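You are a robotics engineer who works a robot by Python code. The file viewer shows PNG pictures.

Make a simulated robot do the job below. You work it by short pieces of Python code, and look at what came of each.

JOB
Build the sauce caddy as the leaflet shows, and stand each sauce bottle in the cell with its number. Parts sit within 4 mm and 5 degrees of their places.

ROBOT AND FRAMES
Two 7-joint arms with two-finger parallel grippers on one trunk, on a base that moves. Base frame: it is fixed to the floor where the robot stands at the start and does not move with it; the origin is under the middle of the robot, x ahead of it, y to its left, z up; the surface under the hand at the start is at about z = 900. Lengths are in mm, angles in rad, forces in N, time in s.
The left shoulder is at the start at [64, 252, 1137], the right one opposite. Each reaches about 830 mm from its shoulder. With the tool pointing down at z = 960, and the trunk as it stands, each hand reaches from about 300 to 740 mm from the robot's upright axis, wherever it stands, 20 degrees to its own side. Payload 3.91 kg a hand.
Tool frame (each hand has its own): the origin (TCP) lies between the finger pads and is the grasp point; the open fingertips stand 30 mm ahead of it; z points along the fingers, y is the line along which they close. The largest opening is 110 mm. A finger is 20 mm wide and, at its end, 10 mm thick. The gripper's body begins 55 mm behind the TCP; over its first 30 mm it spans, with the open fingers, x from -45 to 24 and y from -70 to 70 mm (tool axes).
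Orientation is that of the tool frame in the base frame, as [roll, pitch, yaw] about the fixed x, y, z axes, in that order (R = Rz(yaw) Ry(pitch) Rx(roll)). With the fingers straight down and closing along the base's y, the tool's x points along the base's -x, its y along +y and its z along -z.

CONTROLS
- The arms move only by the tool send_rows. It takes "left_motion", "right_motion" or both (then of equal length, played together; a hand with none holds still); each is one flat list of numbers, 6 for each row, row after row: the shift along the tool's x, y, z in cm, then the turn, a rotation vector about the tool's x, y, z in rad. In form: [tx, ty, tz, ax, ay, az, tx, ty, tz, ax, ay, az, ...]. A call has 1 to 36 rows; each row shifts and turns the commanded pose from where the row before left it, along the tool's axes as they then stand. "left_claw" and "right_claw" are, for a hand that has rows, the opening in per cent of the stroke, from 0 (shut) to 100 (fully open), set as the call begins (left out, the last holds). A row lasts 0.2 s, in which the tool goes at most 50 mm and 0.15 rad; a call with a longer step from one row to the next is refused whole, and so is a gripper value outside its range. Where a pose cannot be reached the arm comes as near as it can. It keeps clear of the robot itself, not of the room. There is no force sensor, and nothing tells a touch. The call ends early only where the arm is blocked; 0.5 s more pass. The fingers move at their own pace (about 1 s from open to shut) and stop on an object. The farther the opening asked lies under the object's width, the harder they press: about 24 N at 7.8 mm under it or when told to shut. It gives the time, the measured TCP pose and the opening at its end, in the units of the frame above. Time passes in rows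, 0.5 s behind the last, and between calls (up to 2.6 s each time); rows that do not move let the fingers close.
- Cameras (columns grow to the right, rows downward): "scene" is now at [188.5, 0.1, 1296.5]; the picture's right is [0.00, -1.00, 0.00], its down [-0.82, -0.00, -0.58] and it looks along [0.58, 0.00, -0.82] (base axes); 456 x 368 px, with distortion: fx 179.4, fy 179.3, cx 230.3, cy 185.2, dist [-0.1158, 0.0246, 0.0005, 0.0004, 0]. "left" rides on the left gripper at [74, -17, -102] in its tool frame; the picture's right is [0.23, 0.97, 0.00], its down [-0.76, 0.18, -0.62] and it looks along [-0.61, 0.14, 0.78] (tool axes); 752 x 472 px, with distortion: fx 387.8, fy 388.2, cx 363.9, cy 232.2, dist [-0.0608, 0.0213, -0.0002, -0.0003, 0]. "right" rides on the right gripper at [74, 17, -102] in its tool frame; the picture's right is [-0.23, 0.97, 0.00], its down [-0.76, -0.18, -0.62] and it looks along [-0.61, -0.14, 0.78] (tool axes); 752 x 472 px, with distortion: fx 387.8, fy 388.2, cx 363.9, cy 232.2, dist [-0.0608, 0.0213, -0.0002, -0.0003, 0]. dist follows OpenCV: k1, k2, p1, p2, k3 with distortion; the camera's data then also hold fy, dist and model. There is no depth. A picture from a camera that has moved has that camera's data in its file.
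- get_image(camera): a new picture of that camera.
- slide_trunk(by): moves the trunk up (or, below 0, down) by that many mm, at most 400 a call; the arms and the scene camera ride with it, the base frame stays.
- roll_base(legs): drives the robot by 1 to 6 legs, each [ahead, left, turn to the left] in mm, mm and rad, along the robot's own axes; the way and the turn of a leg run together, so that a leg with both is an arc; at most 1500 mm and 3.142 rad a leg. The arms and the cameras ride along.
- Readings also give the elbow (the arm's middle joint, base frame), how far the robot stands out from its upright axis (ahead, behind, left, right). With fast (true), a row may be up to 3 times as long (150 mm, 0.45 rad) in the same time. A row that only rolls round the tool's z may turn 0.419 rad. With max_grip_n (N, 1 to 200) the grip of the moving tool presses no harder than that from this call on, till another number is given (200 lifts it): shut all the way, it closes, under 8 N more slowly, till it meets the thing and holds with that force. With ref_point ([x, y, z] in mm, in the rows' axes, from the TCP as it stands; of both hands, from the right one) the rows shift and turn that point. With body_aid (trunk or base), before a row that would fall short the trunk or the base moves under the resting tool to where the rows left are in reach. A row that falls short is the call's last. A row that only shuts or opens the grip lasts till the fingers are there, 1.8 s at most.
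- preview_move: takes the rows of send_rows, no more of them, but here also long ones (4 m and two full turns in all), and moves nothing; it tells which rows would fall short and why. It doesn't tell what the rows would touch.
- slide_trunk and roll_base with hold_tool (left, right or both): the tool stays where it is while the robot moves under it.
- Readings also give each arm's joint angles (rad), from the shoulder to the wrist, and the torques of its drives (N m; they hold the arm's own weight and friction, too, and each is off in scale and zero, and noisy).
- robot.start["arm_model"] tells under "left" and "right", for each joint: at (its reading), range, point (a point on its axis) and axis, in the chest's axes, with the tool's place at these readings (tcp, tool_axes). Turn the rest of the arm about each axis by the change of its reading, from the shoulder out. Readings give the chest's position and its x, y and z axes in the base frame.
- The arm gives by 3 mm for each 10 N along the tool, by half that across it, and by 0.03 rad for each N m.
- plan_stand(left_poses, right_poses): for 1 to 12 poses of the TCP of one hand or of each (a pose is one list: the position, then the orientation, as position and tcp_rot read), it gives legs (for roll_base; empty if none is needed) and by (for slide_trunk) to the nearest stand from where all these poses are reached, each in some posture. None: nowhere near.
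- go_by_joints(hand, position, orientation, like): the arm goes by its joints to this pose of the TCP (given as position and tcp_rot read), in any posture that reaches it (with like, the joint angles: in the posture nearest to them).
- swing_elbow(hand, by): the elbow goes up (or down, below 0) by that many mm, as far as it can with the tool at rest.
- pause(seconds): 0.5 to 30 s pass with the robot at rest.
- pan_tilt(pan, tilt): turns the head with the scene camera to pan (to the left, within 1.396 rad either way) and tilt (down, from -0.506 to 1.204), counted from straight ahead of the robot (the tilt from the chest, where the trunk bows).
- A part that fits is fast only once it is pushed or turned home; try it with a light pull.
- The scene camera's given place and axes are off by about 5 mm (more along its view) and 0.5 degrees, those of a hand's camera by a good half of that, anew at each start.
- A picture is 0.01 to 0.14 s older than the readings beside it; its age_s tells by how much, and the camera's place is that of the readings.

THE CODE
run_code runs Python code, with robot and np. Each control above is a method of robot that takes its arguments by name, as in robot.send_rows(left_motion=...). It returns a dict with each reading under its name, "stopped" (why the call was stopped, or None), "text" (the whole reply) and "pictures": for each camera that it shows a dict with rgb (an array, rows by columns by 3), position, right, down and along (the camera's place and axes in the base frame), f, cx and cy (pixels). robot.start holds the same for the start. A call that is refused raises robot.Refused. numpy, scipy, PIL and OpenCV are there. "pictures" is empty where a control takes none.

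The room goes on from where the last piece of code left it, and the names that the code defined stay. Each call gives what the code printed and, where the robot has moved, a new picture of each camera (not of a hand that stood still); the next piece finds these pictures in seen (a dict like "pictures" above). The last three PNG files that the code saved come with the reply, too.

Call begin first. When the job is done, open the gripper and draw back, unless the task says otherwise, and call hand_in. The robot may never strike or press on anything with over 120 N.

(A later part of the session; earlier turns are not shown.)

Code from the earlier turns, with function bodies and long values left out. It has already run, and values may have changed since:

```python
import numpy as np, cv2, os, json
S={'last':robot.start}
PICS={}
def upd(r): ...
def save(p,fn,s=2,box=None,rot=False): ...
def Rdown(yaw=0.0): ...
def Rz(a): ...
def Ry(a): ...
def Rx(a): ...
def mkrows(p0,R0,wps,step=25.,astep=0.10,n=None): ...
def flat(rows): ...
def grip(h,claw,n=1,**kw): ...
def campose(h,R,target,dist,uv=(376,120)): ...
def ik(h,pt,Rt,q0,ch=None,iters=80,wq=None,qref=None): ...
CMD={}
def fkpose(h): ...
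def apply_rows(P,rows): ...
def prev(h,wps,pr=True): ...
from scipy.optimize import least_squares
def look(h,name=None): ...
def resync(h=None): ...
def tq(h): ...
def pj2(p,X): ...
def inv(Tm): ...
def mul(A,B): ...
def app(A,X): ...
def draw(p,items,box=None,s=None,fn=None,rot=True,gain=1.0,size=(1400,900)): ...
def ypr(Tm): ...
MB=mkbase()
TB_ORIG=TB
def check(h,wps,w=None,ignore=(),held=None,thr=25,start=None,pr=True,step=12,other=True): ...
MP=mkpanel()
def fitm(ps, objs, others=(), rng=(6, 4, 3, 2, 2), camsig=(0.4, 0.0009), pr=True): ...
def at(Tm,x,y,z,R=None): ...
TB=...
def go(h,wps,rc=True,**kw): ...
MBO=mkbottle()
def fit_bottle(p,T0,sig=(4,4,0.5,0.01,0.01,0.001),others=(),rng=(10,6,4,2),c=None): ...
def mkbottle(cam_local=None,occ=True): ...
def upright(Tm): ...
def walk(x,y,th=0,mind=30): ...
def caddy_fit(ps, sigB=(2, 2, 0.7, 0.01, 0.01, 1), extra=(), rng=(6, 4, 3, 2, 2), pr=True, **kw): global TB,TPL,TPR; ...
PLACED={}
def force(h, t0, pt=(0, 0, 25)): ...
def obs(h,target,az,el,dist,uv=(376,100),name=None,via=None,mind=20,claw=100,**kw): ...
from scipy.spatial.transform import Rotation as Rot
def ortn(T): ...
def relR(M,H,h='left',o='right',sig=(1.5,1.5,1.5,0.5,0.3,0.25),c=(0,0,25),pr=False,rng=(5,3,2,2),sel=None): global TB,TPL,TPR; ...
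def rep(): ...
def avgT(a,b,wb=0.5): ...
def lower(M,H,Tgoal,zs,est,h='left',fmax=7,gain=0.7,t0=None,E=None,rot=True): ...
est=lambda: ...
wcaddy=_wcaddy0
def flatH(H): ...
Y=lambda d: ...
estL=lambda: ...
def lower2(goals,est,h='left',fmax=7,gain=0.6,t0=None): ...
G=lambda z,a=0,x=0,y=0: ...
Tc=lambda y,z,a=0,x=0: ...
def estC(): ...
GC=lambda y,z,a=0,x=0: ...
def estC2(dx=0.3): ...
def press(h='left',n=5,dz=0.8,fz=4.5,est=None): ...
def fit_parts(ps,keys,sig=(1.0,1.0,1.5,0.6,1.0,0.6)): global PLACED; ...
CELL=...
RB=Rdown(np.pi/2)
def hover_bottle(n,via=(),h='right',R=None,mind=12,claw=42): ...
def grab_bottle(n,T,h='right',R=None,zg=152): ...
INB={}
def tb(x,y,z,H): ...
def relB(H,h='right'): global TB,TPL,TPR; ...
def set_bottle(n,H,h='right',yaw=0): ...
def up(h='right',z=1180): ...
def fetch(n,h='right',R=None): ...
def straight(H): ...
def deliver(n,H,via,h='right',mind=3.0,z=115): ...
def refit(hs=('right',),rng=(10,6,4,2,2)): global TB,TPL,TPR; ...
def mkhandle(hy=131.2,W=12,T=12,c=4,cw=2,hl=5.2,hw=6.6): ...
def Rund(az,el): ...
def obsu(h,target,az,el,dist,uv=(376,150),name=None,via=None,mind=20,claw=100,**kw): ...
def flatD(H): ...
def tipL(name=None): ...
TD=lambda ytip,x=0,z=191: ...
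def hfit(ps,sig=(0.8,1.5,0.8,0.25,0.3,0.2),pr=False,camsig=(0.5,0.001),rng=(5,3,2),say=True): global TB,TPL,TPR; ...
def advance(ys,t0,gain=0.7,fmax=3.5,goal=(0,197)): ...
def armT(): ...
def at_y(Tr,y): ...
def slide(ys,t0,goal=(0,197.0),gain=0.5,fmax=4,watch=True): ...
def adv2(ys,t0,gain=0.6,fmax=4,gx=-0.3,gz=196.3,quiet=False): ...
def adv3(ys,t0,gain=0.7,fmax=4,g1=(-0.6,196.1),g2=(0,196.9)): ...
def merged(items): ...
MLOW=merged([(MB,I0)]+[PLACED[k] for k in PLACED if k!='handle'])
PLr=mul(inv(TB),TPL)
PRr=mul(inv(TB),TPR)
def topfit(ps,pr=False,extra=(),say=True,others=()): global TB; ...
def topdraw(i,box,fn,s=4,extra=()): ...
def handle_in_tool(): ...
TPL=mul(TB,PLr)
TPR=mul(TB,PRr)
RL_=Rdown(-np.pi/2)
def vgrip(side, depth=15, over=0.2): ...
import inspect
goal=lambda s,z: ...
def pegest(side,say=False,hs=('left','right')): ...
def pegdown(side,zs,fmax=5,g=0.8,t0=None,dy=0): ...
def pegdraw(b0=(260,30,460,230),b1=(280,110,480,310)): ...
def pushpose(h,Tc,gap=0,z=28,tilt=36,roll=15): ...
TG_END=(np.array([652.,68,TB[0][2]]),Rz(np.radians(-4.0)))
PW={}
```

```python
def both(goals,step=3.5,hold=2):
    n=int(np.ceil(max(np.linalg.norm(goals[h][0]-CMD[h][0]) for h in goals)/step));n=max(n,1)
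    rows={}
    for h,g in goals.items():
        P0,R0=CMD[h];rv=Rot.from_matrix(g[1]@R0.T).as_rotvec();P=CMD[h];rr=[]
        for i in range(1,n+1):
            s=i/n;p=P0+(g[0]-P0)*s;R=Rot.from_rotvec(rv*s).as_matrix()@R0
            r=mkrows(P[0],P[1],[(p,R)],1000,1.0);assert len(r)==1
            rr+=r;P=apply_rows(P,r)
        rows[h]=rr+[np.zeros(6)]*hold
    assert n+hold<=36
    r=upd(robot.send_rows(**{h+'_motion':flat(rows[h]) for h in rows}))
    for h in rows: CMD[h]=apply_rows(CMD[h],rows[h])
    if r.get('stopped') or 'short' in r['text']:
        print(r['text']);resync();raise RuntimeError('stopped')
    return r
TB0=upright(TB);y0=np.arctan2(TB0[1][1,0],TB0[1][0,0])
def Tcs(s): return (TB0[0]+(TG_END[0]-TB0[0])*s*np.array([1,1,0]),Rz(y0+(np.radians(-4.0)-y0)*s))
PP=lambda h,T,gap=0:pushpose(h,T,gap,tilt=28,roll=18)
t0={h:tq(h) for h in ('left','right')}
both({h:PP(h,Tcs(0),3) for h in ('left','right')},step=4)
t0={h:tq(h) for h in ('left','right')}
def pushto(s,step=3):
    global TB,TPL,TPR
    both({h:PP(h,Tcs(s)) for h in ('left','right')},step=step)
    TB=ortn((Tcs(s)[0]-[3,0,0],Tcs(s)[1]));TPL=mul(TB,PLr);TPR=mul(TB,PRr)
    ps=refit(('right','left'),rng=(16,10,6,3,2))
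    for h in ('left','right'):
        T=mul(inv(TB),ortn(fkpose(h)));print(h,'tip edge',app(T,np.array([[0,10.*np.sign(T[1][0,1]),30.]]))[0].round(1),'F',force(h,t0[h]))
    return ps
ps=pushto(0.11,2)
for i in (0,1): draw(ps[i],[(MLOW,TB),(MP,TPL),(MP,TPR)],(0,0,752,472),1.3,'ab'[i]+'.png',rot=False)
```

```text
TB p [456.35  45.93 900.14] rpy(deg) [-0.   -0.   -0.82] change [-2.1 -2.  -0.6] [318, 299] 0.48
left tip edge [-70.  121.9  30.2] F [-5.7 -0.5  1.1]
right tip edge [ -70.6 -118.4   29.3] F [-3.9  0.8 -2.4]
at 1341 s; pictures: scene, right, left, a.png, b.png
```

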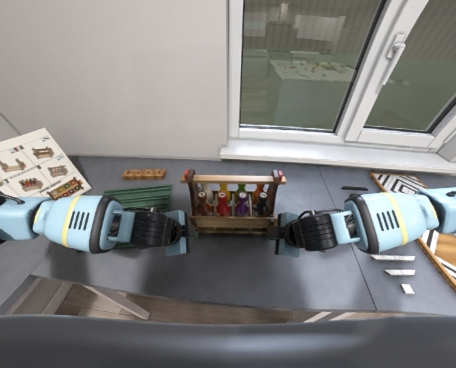

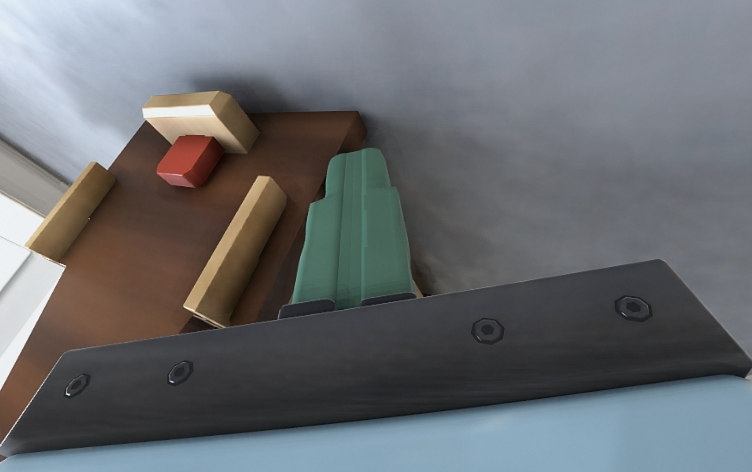

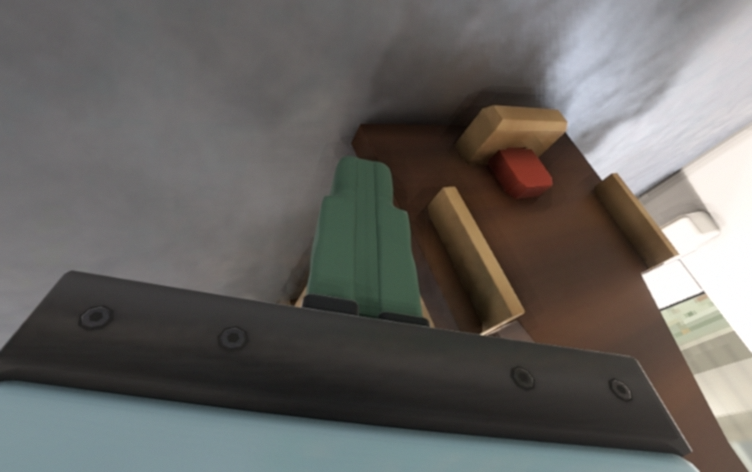

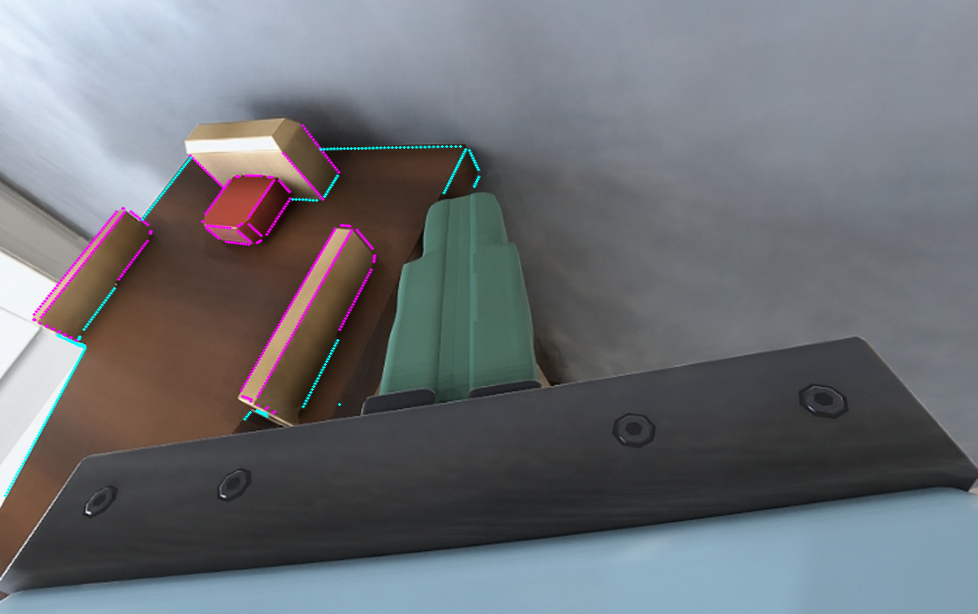

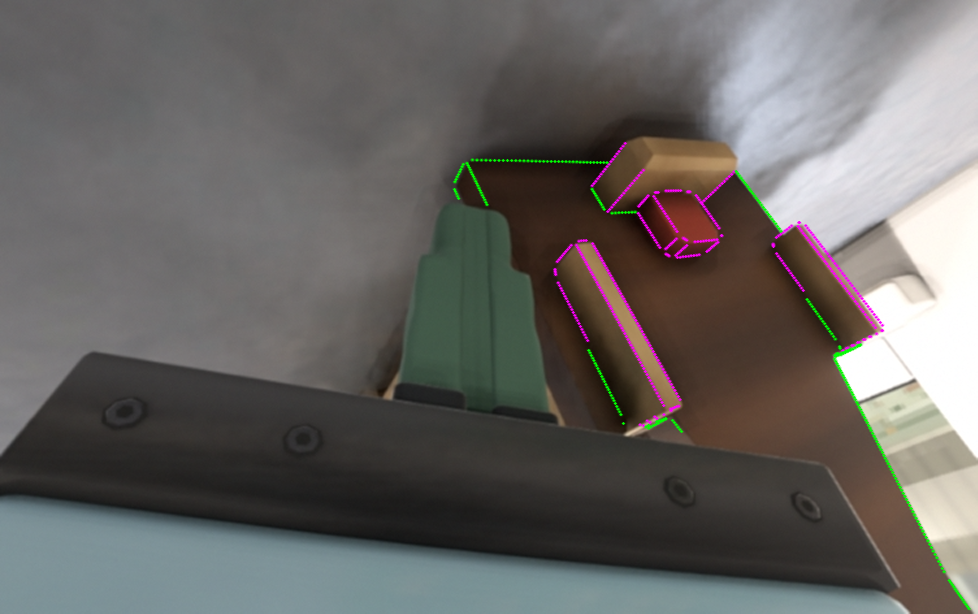

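```python
for s in (0.4,0.7):
    ps=pushto(s,3)
    assert all(abs(abs(app(mul(inv(TB),ortn(fkpose(h))),np.array([[0,0,30.]]))[0][1])-119.7)<7 for h in ('left','right'))
print(S['last']['left_joint angles'],S['last']['right_joint angles'])
```

```text
TB p [519.66  51.98 900.17] rpy(deg) [-0.   -0.   -1.79] change [-0.9 -2.5 -0.6] [311, 293] 0.51
left tip edge [-69.9 123.2  30. ] F [-4.4 -1.  -0.7]
right tip edge [ -70.5 -118.3   29.4] F [-2.8  1.8 -5.3]
TB p [584.42  58.21 899.73] rpy(deg) [-0.   -0.   -3.03] change [-0.4 -3.  -1. ] [306, 295] 0.38
left tip edge [-70.7 122.9  29.7] F [-2.3 -1.3 -1.7]
right tip edge [ -70.5 -117.2   30.2] F [-4.1  0.5 -3.7]
[1.665, 0.653, -1.89, 1.703, 1.058, -0.744, -0.227] [1.778, 0.574, -2.053, 1.766, 0.939, -0.735, 0.113]
at 1351 s; pictures: scene, right, left
```

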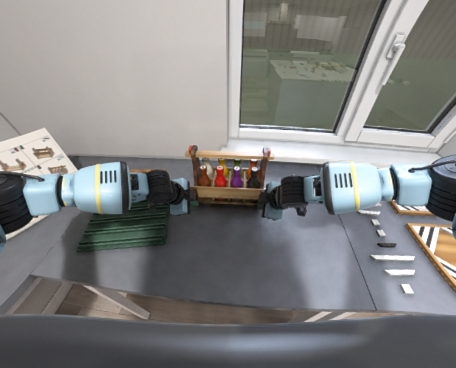

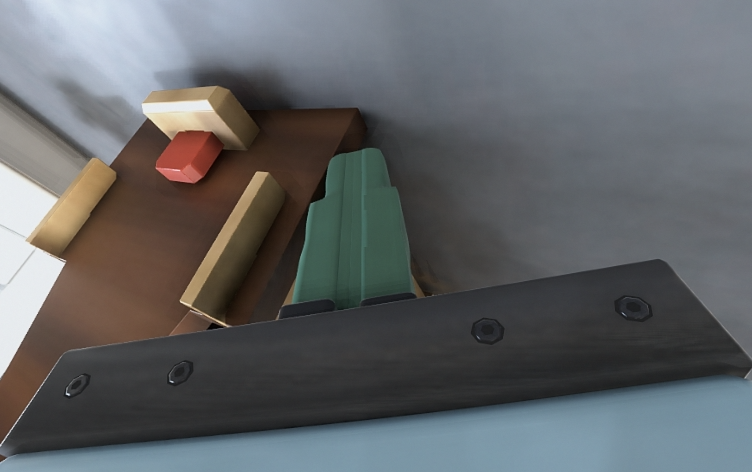

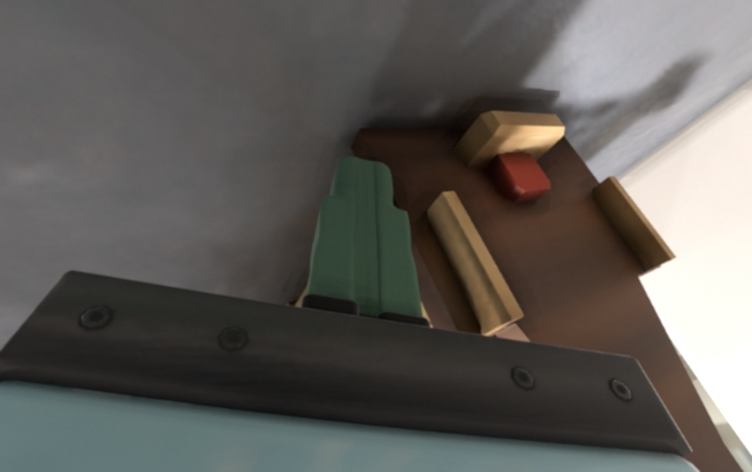

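```python
ps=pushto(1.03,3)
both({h:PP(h,Tcs(1.03),30) for h in ('left','right')},step=5)
wcaddy();ps=refit(('right','left'));wcaddy()
print(ypr(TB),ypr(TB_ORIG))
```

```text
TB p [654.96  64.78 900.26] rpy(deg) [-0.   -0.   -4.37] change [-0.5 -3.9 -0.5] [300, 290] 0.47
left tip edge [-70.8 123.1  29.7] F [-1.9 -2.7 -6.7]
right tip edge [ -69.9 -117.6   31. ] F [-2.7  1.8 -6.8]
TB p [657.28  65.06 898.93] rpy(deg) [-0.   -0.   -4.31] change [ 2.3  0.3 -1.3] [361, 363] 0.61
p [657.28  65.06 898.93] rpy(deg) [-0.   -0.   -4.31] p [651.1   72.54 899.35] rpy(deg) [ 0.   -0.   -4.67]
at 1358 s; pictures: scene, right, left
```

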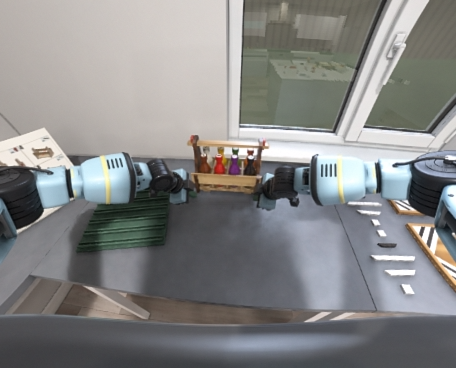

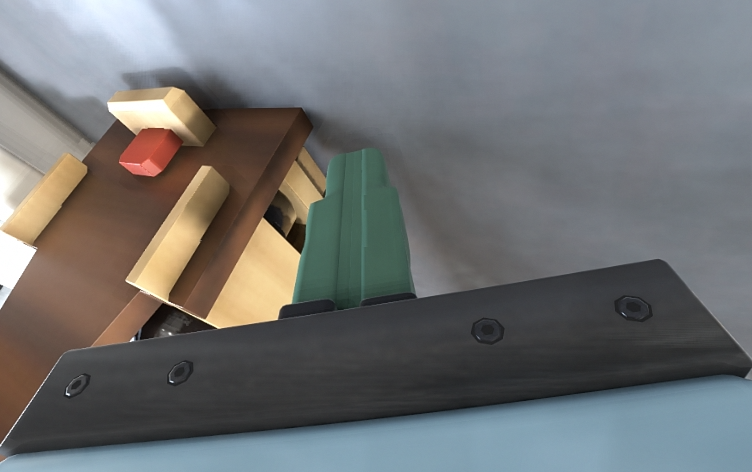

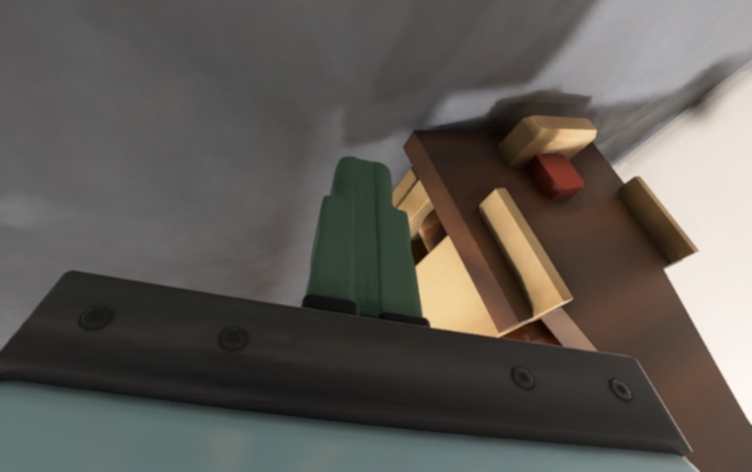

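```python
for h,s in (('left',1),('right',-1)):
    R=CMD[h][1];P=CMD[h][0]
    go(h,[(P+[-40,s*20,70],R),((490,65+s*215,1170),Ry(np.radians(-15))@(RL_ if s>0 else RB))],mind=15,claw=0)
    grip(h,100,2)
walk(55,60,mind=25)
V={}
for h,s in (('left',1),('right',-1)):
    R=Rz(np.radians(-4-s*0))@Ry(np.radians(-15))@(RL_ if s>0 else RB)
    t=campose(h,R,app(TB,np.array([[0,s*110,130.]]))[0],270,(376,150));print(t)
    go(h,[(t,R)],mind=20,hold=2)
    V[h+'0']=look(h)
```

```text
left at [ 491.4  279.6 1169.7] err [ 1.4 -0.4 -0.3] aerr(deg) [0.1 0.6 0.1] w 0.0 elb [224.0, 497.7, 1348.9]
left w 109.4
right at [ 491.  -152.  1170.6] err [ 1.  -2.   0.6] aerr(deg) [ 0.6 -0.2  0.4] w 0.0 elb [230.6, -373.5, 1377.1]
right w 110.0
robot [54.0, 58.8, 0.0] chest [49.0, 59.3, 1254.3]
[ 613.19644106  217.13088541 1158.49998516]
  near left ('finger', 'in_pegTL') (22.5, [613.0, 217.0, 1158.0])
left at [ 611.8  215.3 1158.4] err [-1.4 -1.8 -0.1] aerr(deg) [ 0.1 -0.1  0.1] w 109.4 elb [359.0, 450.4, 1345.0]
[ 608.69847413  -89.35298072 1165.04800664]
right at [ 607.4  -88.3 1165.3] err [-1.3  1.1  0.3] aerr(deg) [ 0.4 -0.  -0. ] w 110.0 elb [355.3, -316.9, 1378.2]
at 1372 s; pictures: scene, right, left
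```

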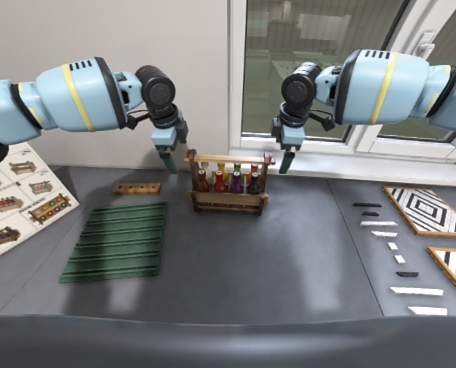

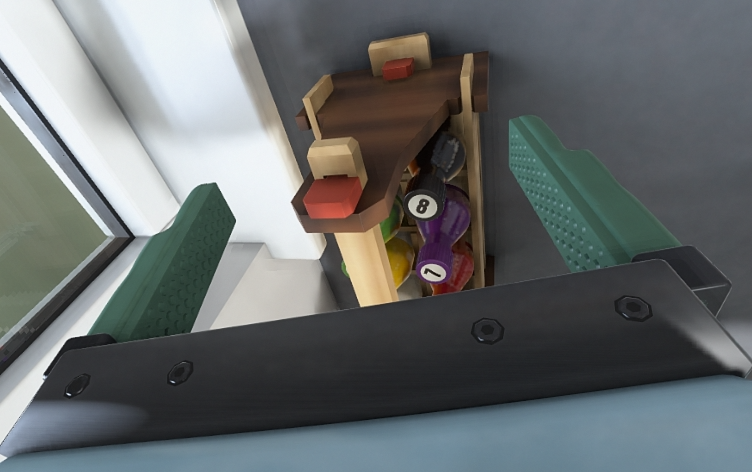

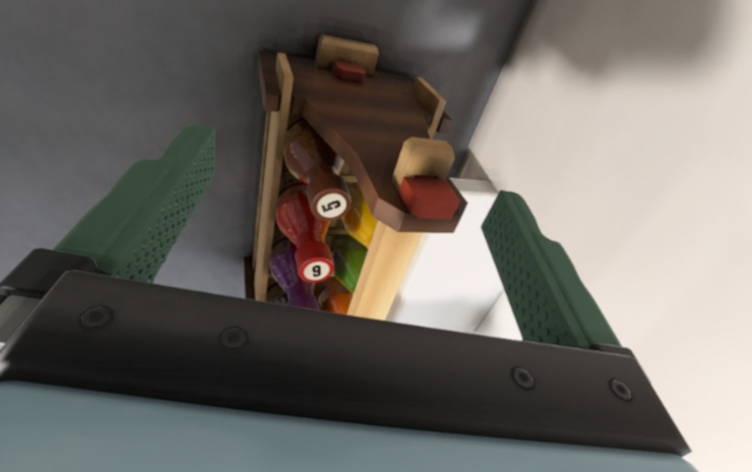

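```python
go('right',[((540,-190,1220),RB)],mind=15)
cen=app(TB,np.array([[0,0,120.]]))[0]
V['top']=obs('left',cen,-15,30,290,uv=(376,110),via=[((570,250,1240),CMD['left'][1])],mind=20)
print(V['top']['position'],V['top']['along'])
save(V['top'],'a.png',2.2,(170,0,580,250))
```

```text
right at [ 540.7 -190.1 1219.3] err [ 0.7 -0.1 -0.7] aerr(deg) [-0.1 -0.3 -0.2] w 110.0 elb [304.0, -389.9, 1384.6]
left at [ 532.2  115.5 1122.4] err [ 0.9 -0.2 -0.4] aerr(deg) [-0.1 -0.2 -0.2] w 109.4 elb [362.7, 429.1, 1363.2]
[ 489.03132429  144.9757775  1241.10422925] [ 0.32170442 -0.24192412 -0.91541192]
at 1378 s; pictures: scene, right, left, a.png
```

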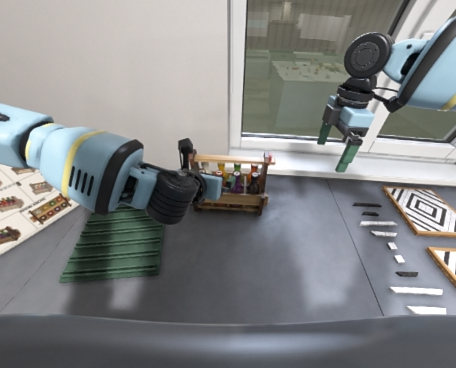

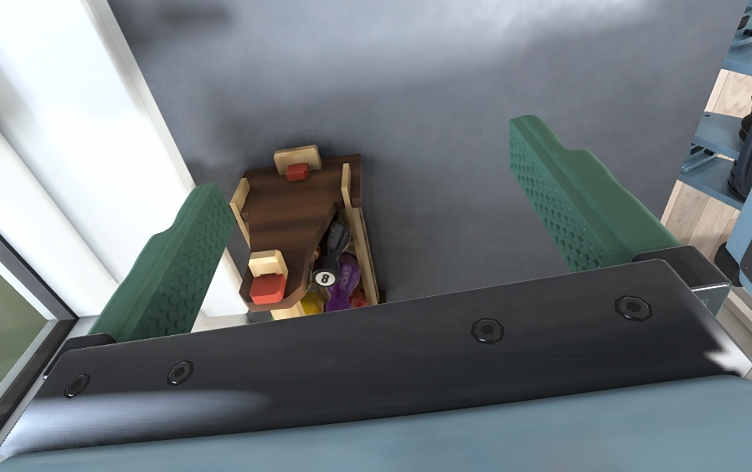

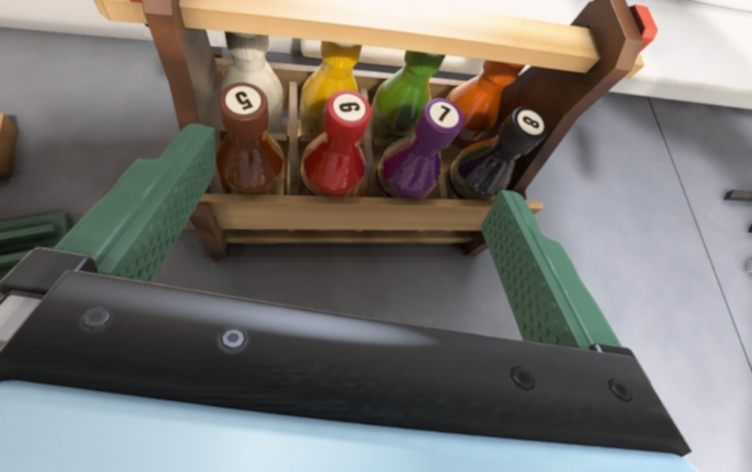

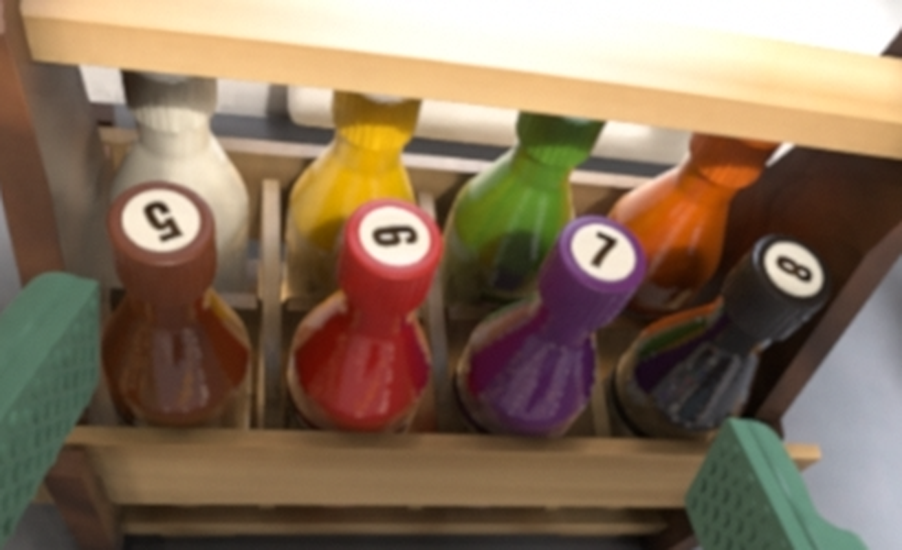

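```python
V['top2']=obs('left',cen,-15,48,290,uv=(376,130),via=[((520,130,1190),CMD['left'][1])],mind=20)
print(V['top2']['position'],V['top2']['along'])
save(V['top2'],'a.png',1.9,(130,0,620,280))
ps=[V['left0'],V['right0'],V['top'],V['top2'],look('right')]
oth=[(MBO,mul(TB,T)) for T in INB.values()]
caddy_fit(ps,sigB=(4,4,1,0.01,0.01,1),others=oth,rng=(10,6,4,2,2),pr=False,camsig=(0.8,0.0015));TB=ortn(TB);ps2=fitm.ps
NOM={k:v for k,v in PLACED.items()}
print({k:ypr(v[1]) for k,v in NOM.items()})
keys=list(NOM)
objs=[dict(M=MB,T=TB,sig=(1.5,1.5,0.5,0.01,0.01,0.3)),dict(M=MP,T=mul(TB,PLr),sig=(1.5,1.5,1,1.0,0.5,0.5),c=(0,0,20)),dict(M=MP,T=mul(TB,PRr),sig=(1.5,1.5,1,1.0,0.5,0.5),c=(0,0,20))]
objs+=[dict(M=NOM[k][0],T=mul(TB,NOM[k][1]),sig=(1.5,1.5,1.5,0.8,0.8,0.8),c=(0,0,15)) for k in keys]
import time;t_=time.time()
r=fitm(ps2,objs,others=oth,rng=(4,3,2),camsig=(0.3,0.0006),pr=False);print(time.time()-t_)
cnt={}
for (i,k,m),rr in zip(fitm.ms,fitm.rs): cnt.setdefault(k,[]).append(rr)
for j,k in enumerate(['base','PL','PR']+keys):
    rr=np.concatenate(cnt.get(j,[np.zeros(0)]))
    print(k,ypr(mul(inv(r[0]),r[j])),'n',len(rr),round(float(np.median(np.abs(rr))),2) if len(rr) else None)
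print('PLr',ypr(PLr),'PRr',ypr(PRr),'TB',ypr(r[0]))
RFIN=r;PFIN=fitm.ps
```

```text
left at [ 583.7  106.1 1163.7] err [1.9 0.7 0. ] aerr(deg) [-0.1  0.  -0.1] w 109.4 elb [347.2, 406.7, 1407.7]
[ 577.88834463  125.92183307 1291.37269722] [ 0.02721288 -0.16340044 -0.98618444]
{'pegBR': 'p [   0.  -131.5   24.3] rpy(deg) [0. 0. 0.]', 'pegBL': 'p [  0.  131.4  24.3] rpy(deg) [0. 0. 0.]', 'railF': 'p [58.3  0.  44.5] rpy(deg) [0. 0. 0.]', 'railN': 'p [-58.3   0.   44.5] rpy(deg) [0. 0. 0.]', 'long': 'p [ 0.  0. 19.] rpy(deg) [0. 0. 0.]', 'cross0': 'p [ 0.  0. 24.] rpy(deg) [  0.   0. -90.]', 'crossR': 'p [  0.  -58.3  24. ] rpy(deg) [  0.   0. -90.]', 'crossL': 'p [ 0.  58.3 24. ] rpy(deg) [  0.   0. -90.]', 'handle': 'p [  0.    -0.29 190.  ] rpy(deg) [0. 0. 0.]', 'pegTR': 'p [   0.61 -131.51  201.19] rpy(deg) [ 0.05  0.02 -0.05]', 'pegTL': 'p [ -0.32 131.43 200.66] rpy(deg) [ 0.05 -0.09  0.01]'}
28.92922019958496
base p [0. 0. 0.] rpy(deg) [0. 0. 0.] n 156 0.32
PL p [  0.59 120.73  -0.13] rpy(deg) [0.08 0.03 0.03] n 347 0.29
PR p [   0.62 -118.97    0.08] rpy(deg) [ 0.02  0.04 -0.16] n 452 0.23
pegBR p [  -0.63 -131.22   23.75] rpy(deg) [-0.03 -0.01 -0.04] n 31 0.18
pegBL p [ -0.14 131.4   24.19] rpy(deg) [ 0.01 -0.   -0.02] n 20 0.28
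railF p [58.41  0.69 45.29] rpy(deg) [-0.02 -0.04  0.02] n 129 0.14
railN p [-58.11   0.71  44.94] rpy(deg) [-0.11  0.36 -0.03] n 622 0.2
long p [-0.44  0.51 19.18] rpy(deg) [-0.05 -0.05  0.14] n 101 0.35
cross0 p [ 0.29  0.07 24.69] rpy(deg) [ -0.     0.09 -90.13] n 105 0.34
crossR p [  0.54 -58.14  24.61] rpy(deg) [  0.     0.09 -89.88] n 54 0.22
crossL p [ 0.27 58.48 24.26] rpy(deg) [ -0.     0.03 -90.05] n 86 0.31
handle p [  0.11   0.64 190.04] rpy(deg) [-0.04 -0.17 -0.03] n 648 0.16
pegTR p [  -0.47 -129.63  201.82] rpy(deg) [ 0.01 -0.02 -0.15] n 94 0.21
pegTL p [ -0.53 130.85 201.95] rpy(deg) [ 0.04 -0.12  0.03] n 67 0.15
PLr p [  0.05 119.69  -0.03] rpy(deg) [ 0.05 -0.13  0.11] PRr p [   0.53 -119.25    0.15] rpy(deg) [ 0.07 -0.1  -0.2 ] TB p [655.78  64.07 898.97] rpy(deg) [-0.   -0.   -4.21]
at 1380 s; pictures: scene, left, a.png
```

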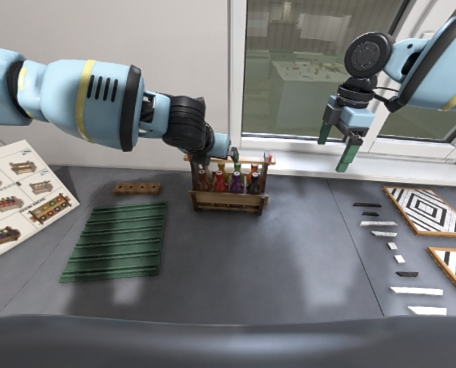

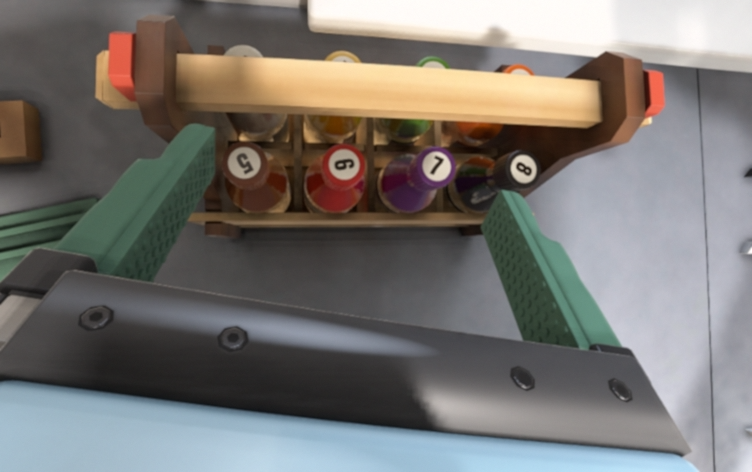

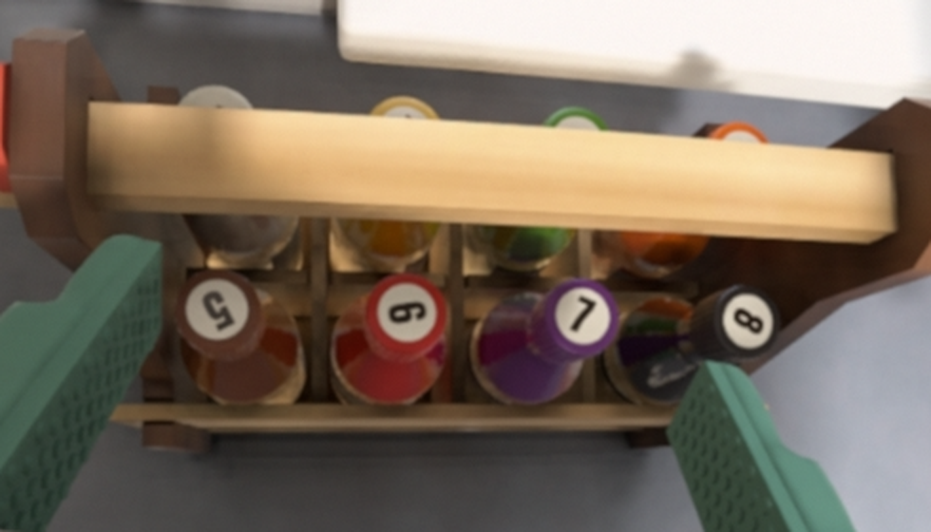

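```python
TB=ortn(RFIN[0]);TPL=ortn(RFIN[1]);TPR=ortn(RFIN[2]);wcaddy()
print({k:np.round(v[0],1).tolist() for k,v in INB.items()}); print(CELL)
solid=[(MB,TB),(MP,TPL),(MP,TPR)]+[(NOM[k][0],RFIN[3+j]) for j,k in enumerate(keys)]
for n,T in INB.items():
    out=[]
    for i in (0,1,2,3):
        p=PFIN[i];oth=solid+[(MBO,mul(TB,t)) for m,t in INB.items() if m!=n]
        try:
            Tm=fit_bottle(p,mul(TB,T),sig=(2,2,0.3,0.01,0.01,0.001),others=oth,rng=(5,3,2))
            if fit_bottle.q[0]>25: out.append((i,(mul(inv(TB),Tm)[0]-T[0]).round(1).tolist(),fit_bottle.q))
        except Exception as e: pass
    print(n,out)
```

```text
{6: [-29.2, 29.2, 24.0], 8: [-29.2, -87.5, 24.0], 7: [-29.2, -29.2, 24.0], 5: [-29.2, 87.5, 24.0], 4: [29.2, -87.5, 24.0], 3: [29.2, -29.2, 24.0], 2: [29.2, 29.2, 24.0], 1: [29.2, 87.5, 24.0]}
{1: (29.2, 87.5), 2: (29.2, 29.2), 3: (29.2, -29.2), 4: (29.2, -87.5), 5: (-29.2, 87.5), 6: (-29.2, 29.2), 7: (-29.2, -29.2), 8: (-29.2, -87.5)}
6 [(2, [0.1, -0.8, 0.0], (43, 0.96))]
8 [(1, [0.1, -1.9, -0.0], (35, 0.97)), (2, [-1.9, 0.6, -0.1], (36, 0.42)), (3, [-2.8, 1.0, -0.0], (31, 0.52))]
7 [(1, [-1.4, 0.2, 0.0], (28, 0.5)), (2, [-3.0, 1.8, -0.0], (45, 0.88)), (3, [-1.0, -0.9, 0.0], (29, 0.75))]
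5 [(0, [-3.7, 0.2, -0.0], (37, 0.69)), (2, [-0.5, 0.9, -0.0], (36, 1.0)), (3, [0.3, -0.4, 0.0], (26, 0.9))]
4 []
3 []
2 []
1 []
at 1380 s; pictures: none, as the robot has not moved
```

```python
V['top3']=obs('left',app(TB,np.array([[10,0,150.]]))[0],-15,66,290,uv=(376,140),via=[((600,110,1230),CMD['left'][1])],mind=20)
p=V['top3'];print(p['position'],p['along'])
caddy_fit([p],sigB=(0.01,0.01,0.01,0.001,0.001,0.001),others=[(MBO,mul(TB,T)) for T in INB.values()],rng=(8,5,3,2),pr=False,camsig=(1.5,0.003));p3=fitm.ps[0]
def capfit(p,n,r=9.6,z=165.):
    th=np.linspace(0,2*np.pi,48,endpoint=False);g=cv2.GaussianBlur(p['rgb'][...,2].astype(np.float32),(0,0),0.6)
    from scipy.ndimage import map_coordinates
    best=None
    for rr in np.arange(8,12.6,0.5):
      for dx in np.arange(-6,6.1,0.5):
        for dy in np.arange(-6,6.1,0.5):
            v=[]
            for d in (-0.7,0.7):
                X=np.c_[CELL[n][0]+dx+(rr+d)*np.cos(th),CELL[n][1]+dy+(rr+d)*np.sin(th),np.full(48,z)]
                q=pj2(p,app(TB,X));v.append(map_coordinates(g,[q[:,1],q[:,0]],order=1))
            sc=np.clip(v[0]-v[1],-20,60).mean()
            if best is None or sc>best[0]: best=(round(float(sc),1),dx,dy,rr)
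    return best
for n in range(1,9): print(n,capfit(p3,n),capfit(PFIN[3],n) if n>4 else '')
save(p,'a.png',1.9,(130,0,620,280))
```

```text
left at [ 644.4   90.  1212.5] err [ 0.  -0.8  0.3] aerr(deg) [-0.2  0.2 -0.3] w 109.4 elb [370.4, 345.4, 1390.1]
Traceback (most recent call last):
  File "code127", line 4, in obs
    return look(h,name)
  File "code30", line 47, in look
    q=fix(snap(h))
  File "code30", line 41, in fix
    t,R=avgpose(p,usecmd);q=dict(p);Rc=R@MT[h][1]
        ~~~~~~~^^^^^^^^^^
  File "code30", line 8, in avgpose
    R=Rot.from_matrix(camR(p)).as_matrix()@NOM[h][1].T
                                           ~~~^^^
KeyError: 'left'
at 1382 s; pictures: scene, left
```

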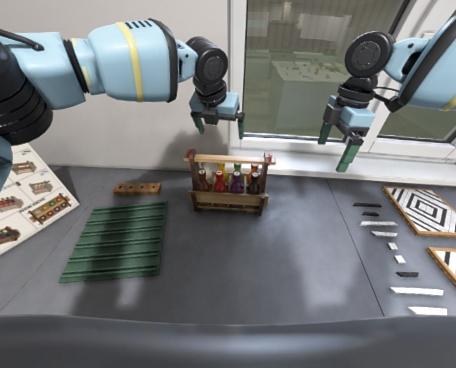

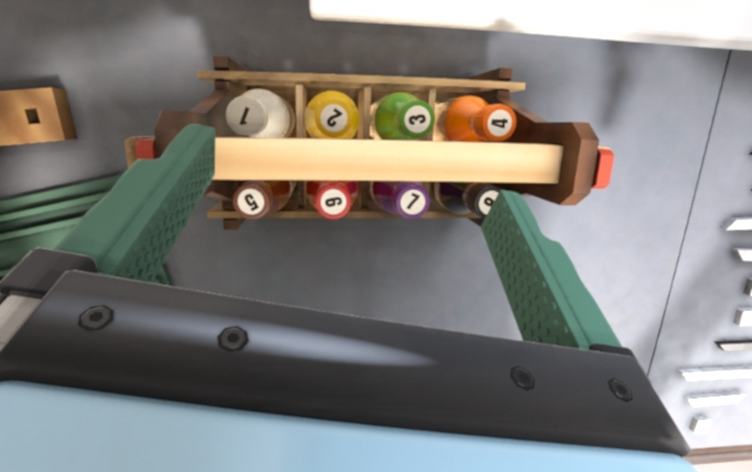

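```python
import linecache
import pickle
_mt,NOM,_co=pickle.load(open('cal.pkl','rb'));print(NOM)
V['top3']=p=look('left');print(p['position'],p['along'],p['tool'][0],CMD['left'][0])
caddy_fit([p],sigB=(0.01,0.01,0.01,0.001,0.001,0.001),others=[(MBO,mul(TB,T)) for T in INB.values()],rng=(8,5,3,2),pr=False,camsig=(1.5,0.003));p3=fitm.ps[0]
from scipy.ndimage import map_coordinates
def capfit(p,n,z=165.):
    th=np.linspace(0,2*np.pi,48,endpoint=False);g=cv2.GaussianBlur(p['rgb'][...,2].astype(np.float32),(0,0),0.6)
    best=None
    for rr in np.arange(8,12.6,0.5):
      for dx in np.arange(-6,6.1,0.5):
        for dy in np.arange(-6,6.1,0.5):
            v=[]
            for d in (-0.7,0.7):
                X=np.c_[CELL[n][0]+dx+(rr+d)*np.cos(th),CELL[n][1]+dy+(rr+d)*np.sin(th),np.full(48,z)]
                q=pj2(p,app(TB,X));v.append(map_coordinates(g,[q[:,1],q[:,0]],order=1))
            sc=np.clip(v[0]-v[1],-20,60).mean()
            if best is None or sc>best[0]: best=(round(float(sc),1),float(dx),float(dy),float(rr))
    return best
for n in range(1,9): print(n,capfit(p3,n),capfit(PFIN[3],n) if n>4 else '')
save(p,'a.png',1.9,(110,20,630,260))
```

```text
{'left': (array([  74.,  -17., -102.]), array([[ 0.22661848, -0.76173373, -0.60696441],
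       [ 0.9739836 ,  0.17718273,  0.14128774],
       [-0.00008003, -0.62319179,  0.78206904]])), 'right': (array([  74.,   17., -102.]), array([[-0.22759323, -0.7616274 , -0.60673308],
       [ 0.97375629, -0.1779912 , -0.14183727],
       [ 0.00003401, -0.62309135,  0.78214907]]))}
[ 678.707471     99.1693019  1336.24475751] [-0.27266483 -0.08255201 -0.95856093] [ 644.95759836   90.25610769 1212.11637628] [ 644.47653242   90.65152419 1212.29903011]
1 (20.1, 6.0, -6.0, 8.0) 
2 (59.4, -4.0, 1.5, 9.0) 
3 (60.0, -3.5, 2.5, 9.0) 
4 (60.0, -4.5, 1.0, 9.0) 
5 (60.0, -3.5, 0.5, 9.0) (60.0, -3.5, 0.5, 9.0)
6 (60.0, -3.5, 1.5, 9.0) (60.0, -3.5, 1.5, 9.0)
7 (53.7, -3.0, 2.5, 9.0) (58.1, -3.0, 2.5, 9.0)
8 (37.9, -2.5, 2.5, 8.5) (60.0, -4.0, 1.0, 9.0)
at 1382 s; pictures: a.png
```

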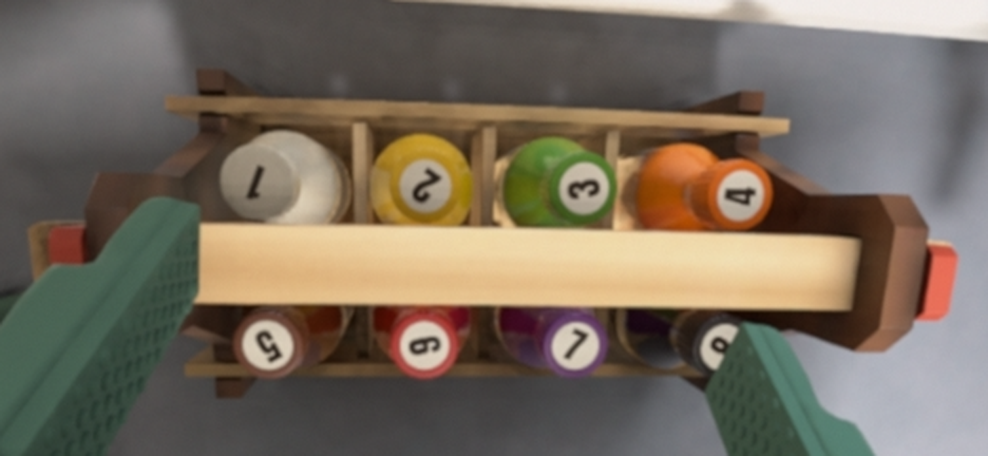

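```python
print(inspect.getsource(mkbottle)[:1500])
def capfit(p,n,T=None,z=165.,R=9.0):
    T=T or TB
    th=np.linspace(0,2*np.pi,48,endpoint=False);g=cv2.GaussianBlur(p['rgb'][...,2].astype(np.float32),(0,0),0.6)
    D=np.arange(-6,6.01,0.25);dx,dy=[a.ravel() for a in np.meshgrid(D,D)];v=[]
    for d in (-0.7,0.7):
        X=np.stack([CELL[n][0]+dx[:,None]+(R+d)*np.cos(th),CELL[n][1]+dy[:,None]+(R+d)*np.sin(th),np.full((len(dx),48),z)],-1).reshape(-1,3)
        q=pj2(p,app(T,X));v.append(map_coordinates(g,[q[:,1],q[:,0]],order=1).reshape(len(dx),48))
    sc=np.clip(v[0]-v[1],-20,200).mean(1);i=sc.argmax()
    return (round(float(sc[i])),float(dx[i]),float(dy[i]))
for i in (0,1): print('before',i,{n:capfit(topfit.ps[i],n,topfit.r[0]) for n in range(1,9) if capfit(topfit.ps[i],n,topfit.r[0])[0]>25})
for i in range(5): print('after',i,{n:capfit(PFIN[i],n) for n in range(1,9) if capfit(PFIN[i],n)[0]>25})
print('after top3',{n:capfit(p3,n) for n in range(1,9)})
print(list(PICS)[-30:])
```

```text
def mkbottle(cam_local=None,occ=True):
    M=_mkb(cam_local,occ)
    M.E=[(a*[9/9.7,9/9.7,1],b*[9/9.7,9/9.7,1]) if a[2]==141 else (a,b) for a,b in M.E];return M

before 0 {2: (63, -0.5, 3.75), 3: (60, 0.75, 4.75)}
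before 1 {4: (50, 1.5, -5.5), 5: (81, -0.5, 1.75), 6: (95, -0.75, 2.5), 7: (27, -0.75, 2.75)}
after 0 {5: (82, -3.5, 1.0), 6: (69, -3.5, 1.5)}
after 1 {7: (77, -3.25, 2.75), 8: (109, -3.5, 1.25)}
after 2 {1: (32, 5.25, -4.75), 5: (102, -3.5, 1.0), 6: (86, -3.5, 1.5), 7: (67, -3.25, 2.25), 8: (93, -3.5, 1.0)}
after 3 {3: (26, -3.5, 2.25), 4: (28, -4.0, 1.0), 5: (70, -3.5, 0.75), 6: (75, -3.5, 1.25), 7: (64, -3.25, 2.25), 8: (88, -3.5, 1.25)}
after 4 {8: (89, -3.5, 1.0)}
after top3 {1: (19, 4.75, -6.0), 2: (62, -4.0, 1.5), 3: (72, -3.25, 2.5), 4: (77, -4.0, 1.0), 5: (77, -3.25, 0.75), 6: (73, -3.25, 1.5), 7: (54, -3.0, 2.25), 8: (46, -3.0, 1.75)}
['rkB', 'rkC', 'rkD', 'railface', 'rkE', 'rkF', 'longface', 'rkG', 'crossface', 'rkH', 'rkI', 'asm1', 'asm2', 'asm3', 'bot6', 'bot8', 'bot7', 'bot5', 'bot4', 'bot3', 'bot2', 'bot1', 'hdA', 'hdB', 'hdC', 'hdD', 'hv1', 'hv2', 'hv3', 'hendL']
at 1382 s; pictures: none, as the robot has not moved
```

```python
def rayhit(p,uv,z):
    f=lambda X:pj2(p,np.array([[X[0],X[1],z]]))[0]-np.array(uv)
    s=least_squares(f,[750,50]);return np.array([*s.x,z])
for z in (950,965,985):
    print(z,[app(inv(TB),rayhit(q,uv,z)[None])[0].round().tolist() for q,uv in ((PFIN[3],(320,31)),(PFIN[3],(740,70)),(p3,(320,20)),(p3,(740,48)))])
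def hookpose(h,Tc,dx=0,out=0,tilt=15,roll=35):
    s=1 if h=='left' else -1
    R=Rx(np.radians(-s*roll))@Ry(np.radians(-tilt))@(RL_ if s>0 else RB)
    P=np.array([dx,s*142.,26.])-R@np.array([0,0,30.+out])
    return ortn(mul(upright(Tc),(P,R)))
for h in ('left','right'):
    a=hookpose(h,TB);print(h,a[0].round(1),a[1][:,2].round(2))
    st=hookpose(h,TB,out=70)
    check(h,[a],w=66,start=st,other=False)
    q=S['last'][h+'_joint angles'] if h=='right' else [1.9,0.6,-1.8,1.3,1.6,-0.8,-0.6]
    for T in (TB,at(TB,25,0,0)):
        w=hookpose(h,T);q,e=ik(h,w[0],w[1],q);print(np.round(q,2),round(e,4))
```

```text
950 [[114.0, 38.0, 51.0], [112.0, -436.0, 51.0], [112.0, 41.0, 51.0], [112.0, -396.0, 51.0]]
965 [[105.0, 39.0, 66.0], [104.0, -414.0, 66.0], [108.0, 40.0, 66.0], [108.0, -379.0, 66.0]]
985 [[94.0, 40.0, 86.0], [93.0, -386.0, 86.0], [104.0, 40.0, 86.0], [104.0, -357.0, 86.0]]
left [659.7 222.8 948.7] [ 0.22 -0.57 -0.79]
  near left ('finger', 'PL_0') (0.6, [660.0, 223.0, 949.0])
  near left ('finger', 'in_railN') (2.8, [660.0, 223.0, 949.0])
  near left ('finger', 'base_t') (7.7, [660.0, 223.0, 949.0])
  near left ('finger', 'table') (9.9, [660.0, 223.0, 949.0])
  near left ('finger', 'in_railF') (13.4, [660.0, 223.0, 949.0])
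  near left ('finger', 'base_p') (13.8, [660.0, 223.0, 949.0])
[ 1.53  0.58 -1.67  1.15  2.   -0.81 -1.24] 0.0
[ 1.52  0.49 -1.63  0.97  2.05 -0.87 -1.33] 0.0
right [636.4 -93.6 948.7] [ 0.3   0.53 -0.79]
  near right ('finger', 'PR_0') (2.4, [636.0, -94.0, 949.0])
  near right ('finger', 'in_railN') (2.8, [636.0, -94.0, 949.0])
  near right ('finger', 'base_t') (7.7, [636.0, -94.0, 949.0])
  near right ('finger', 'table') (9.9, [636.0, -94.0, 949.0])
  near right ('finger', 'in_railF') (13.4, [636.0, -94.0, 949.0])
  near right ('finger', 'base_p') (13.8, [636.0, -94.0, 949.0])
[ 1.63  0.65 -1.86  1.38  1.88 -0.59 -0.88] 0.0
[ 1.6   0.59 -1.81  1.24  1.95 -0.65 -0.99] 0.0001
at 1382 s; pictures: none, as the robot has not moved
```

```python
def hookpose(h,Tc,gap=0,out=0,tilt=14,roll=35,z=15.):
    s=1 if h=='left' else -1
    R=Ry(np.radians(-tilt))@Rx(np.radians(-s*roll))@(RL_ if s>0 else RB)
    x=25+gap+10/np.cos(np.radians(tilt))+(24-z)*np.tan(np.radians(tilt))
    P=np.array([x,s*143.,z])-R@np.array([0,0,30.+out])
    return ortn(mul(upright(Tc),(P,R)))
go('left',[((590,200,1240),Ry(np.radians(-15))@Rdown(-np.pi/4)),((580,290,1200),Ry(np.radians(-15))@RL_)],mind=15,claw=0)
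grip('right',0,3)
for h in ('left','right'):
    a=hookpose(h,TB,5);b=hookpose(h,TB,5,out=45);c_=hookpose(h,TB,5,out=130)
    print(h,a[0].round(1),c_[0].round(1))
    check(h,[c_,b,a],w=0);prev(h,[c_,b,a])
```

```text
left at [ 578.7  291.2 1200. ] err [-1.3  1.2  0. ] aerr(deg) [-0.2  0.2  0.2] w 0.0 elb [295.9, 489.9, 1413.6]
right w 0.0
left [704.  221.2 937.8] [ 683.8  297.4 1041.1]
  near left ('finger', 'base_t') (4.0, [704.0, 221.0, 938.0])
  near left ('finger', 'table') (5.8, [704.0, 221.0, 938.0])
  near left ('finger', 'PL_0') (8.1, [704.0, 221.0, 938.0])
  near left ('finger', 'in_railF') (10.0, [704.0, 221.0, 938.0])
  near left ('finger', 'in_pegBL') (15.1, [704.0, 221.0, 938.0])
  near left ('finger', 'base_p') (21.3, [704.0, 221.0, 938.0])
every row is in reach
right [680.5 -98.4 937.8] [ 649.4 -170.9 1041.1]
  near right ('finger', 'base_t') (4.0, [681.0, -98.0, 938.0])
  near right ('finger', 'table') (5.8, [681.0, -98.0, 938.0])
  near right ('finger', 'PR_0') (9.7, [681.0, -98.0, 938.0])
  near right ('finger', 'in_railF') (10.0, [681.0, -98.0, 938.0])
  near right ('finger', 'in_pegBR') (15.0, [681.0, -98.0, 938.0])
  near right ('finger', 'base_p') (21.3, [681.0, -98.0, 938.0])
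every row is in reach
at 1392 s; pictures: scene, right, left
```

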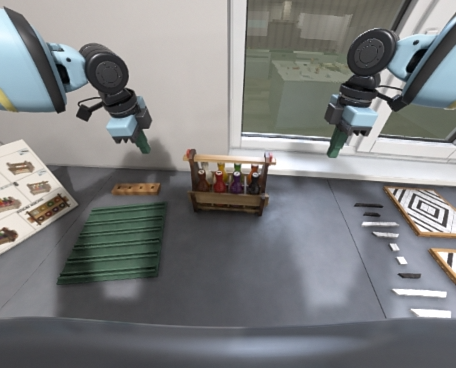

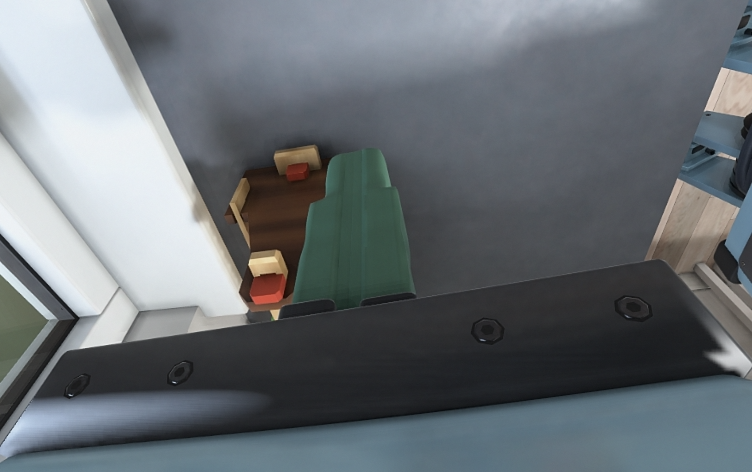

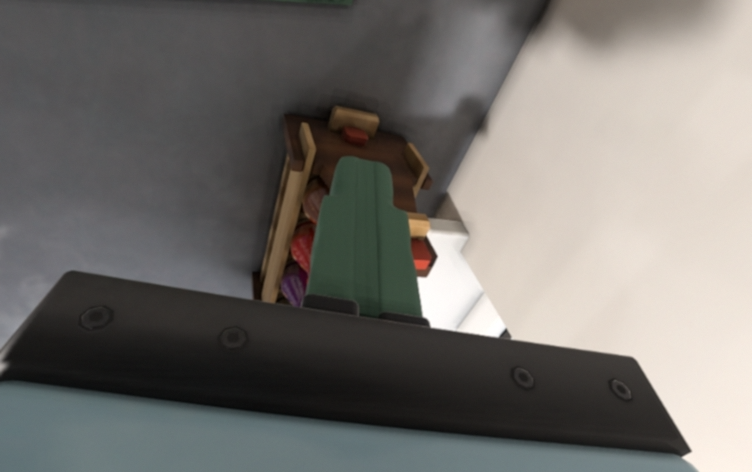

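```python
TBa=upright(TB)
for h,s in (('left',1),('right',-1)):
    a=PP(h,TBa,15)
    go(h,[(a[0]+[-30,s*70,150],a[1]),(a[0]+[-8,s*20,50],a[1])],mind=12)
    go(h,[a],mind=8,step=12,hold=2)
ps=refit(('right','left'));wcaddy()
TBa=upright(TB)
both({h:PP(h,TBa,2) for h in ('left','right')},step=4)
both({h:PP(h,at(TBa,26,0,0),0) for h in ('left','right')},step=1.5)
both({h:PP(h,at(TBa,26,0,0),30) for h in ('left','right')},step=5)
TB=at(TB,24,0,0);TPL=mul(TB,PLr);TPR=mul(TB,PRr)
ps=refit(('right','left'));wcaddy()
```

```text
near left ('finger', 'PL_0') (24.5, [547.0, 218.0, 998.0])
left at [547.5 217.5 997.3] err [ 0.1 -0.7 -0.4] aerr(deg) [ 0.1 -0.1 -0. ] w 0.0 elb [328.8, 520.0, 1290.4]
  near left ('finger', 'table') (14.5, [555.0, 198.0, 948.0])
  near left ('finger', 'PL_0') (14.8, [555.0, 198.0, 948.0])
left at [555.8 199.1 947.8] err [0.4 0.9 0.1] aerr(deg) [ 0.1 -0.1  0.1] w 0.0 elb [349.4, 499.1, 1254.7]
  near right ('finger', 'PR_0') (22.2, [529.0, -74.0, 998.0])
right at [529.4 -72.9 994.6] err [ 0.5  1.1 -3.1] aerr(deg) [-0.1  0.2  0.1] w 0.0 elb [344.1, -388.5, 1276.0]
  near right ('finger', 'table') (14.5, [537.0, -54.0, 948.0])
  near right ('finger', 'PR_0') (14.8, [537.0, -54.0, 948.0])
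right at [537.9 -54.5 945.7] err [ 1.  -0.5 -2. ] aerr(deg) [-0.1  0.2  0.1] w 0.0 elb [363.9, -363.9, 1243.3]
TB p [655.48  64.17 899.72] rpy(deg) [-0.   -0.   -4.43] change [-0.3  0.1  0.8] [304, 327] 0.6
TB p [677.81  62.87 900.22] rpy(deg) [-0.   -0.   -4.24] change [-1.6  0.6  0.5] [356, 365] 0.56
at 1407 s; pictures: scene, right, left
```

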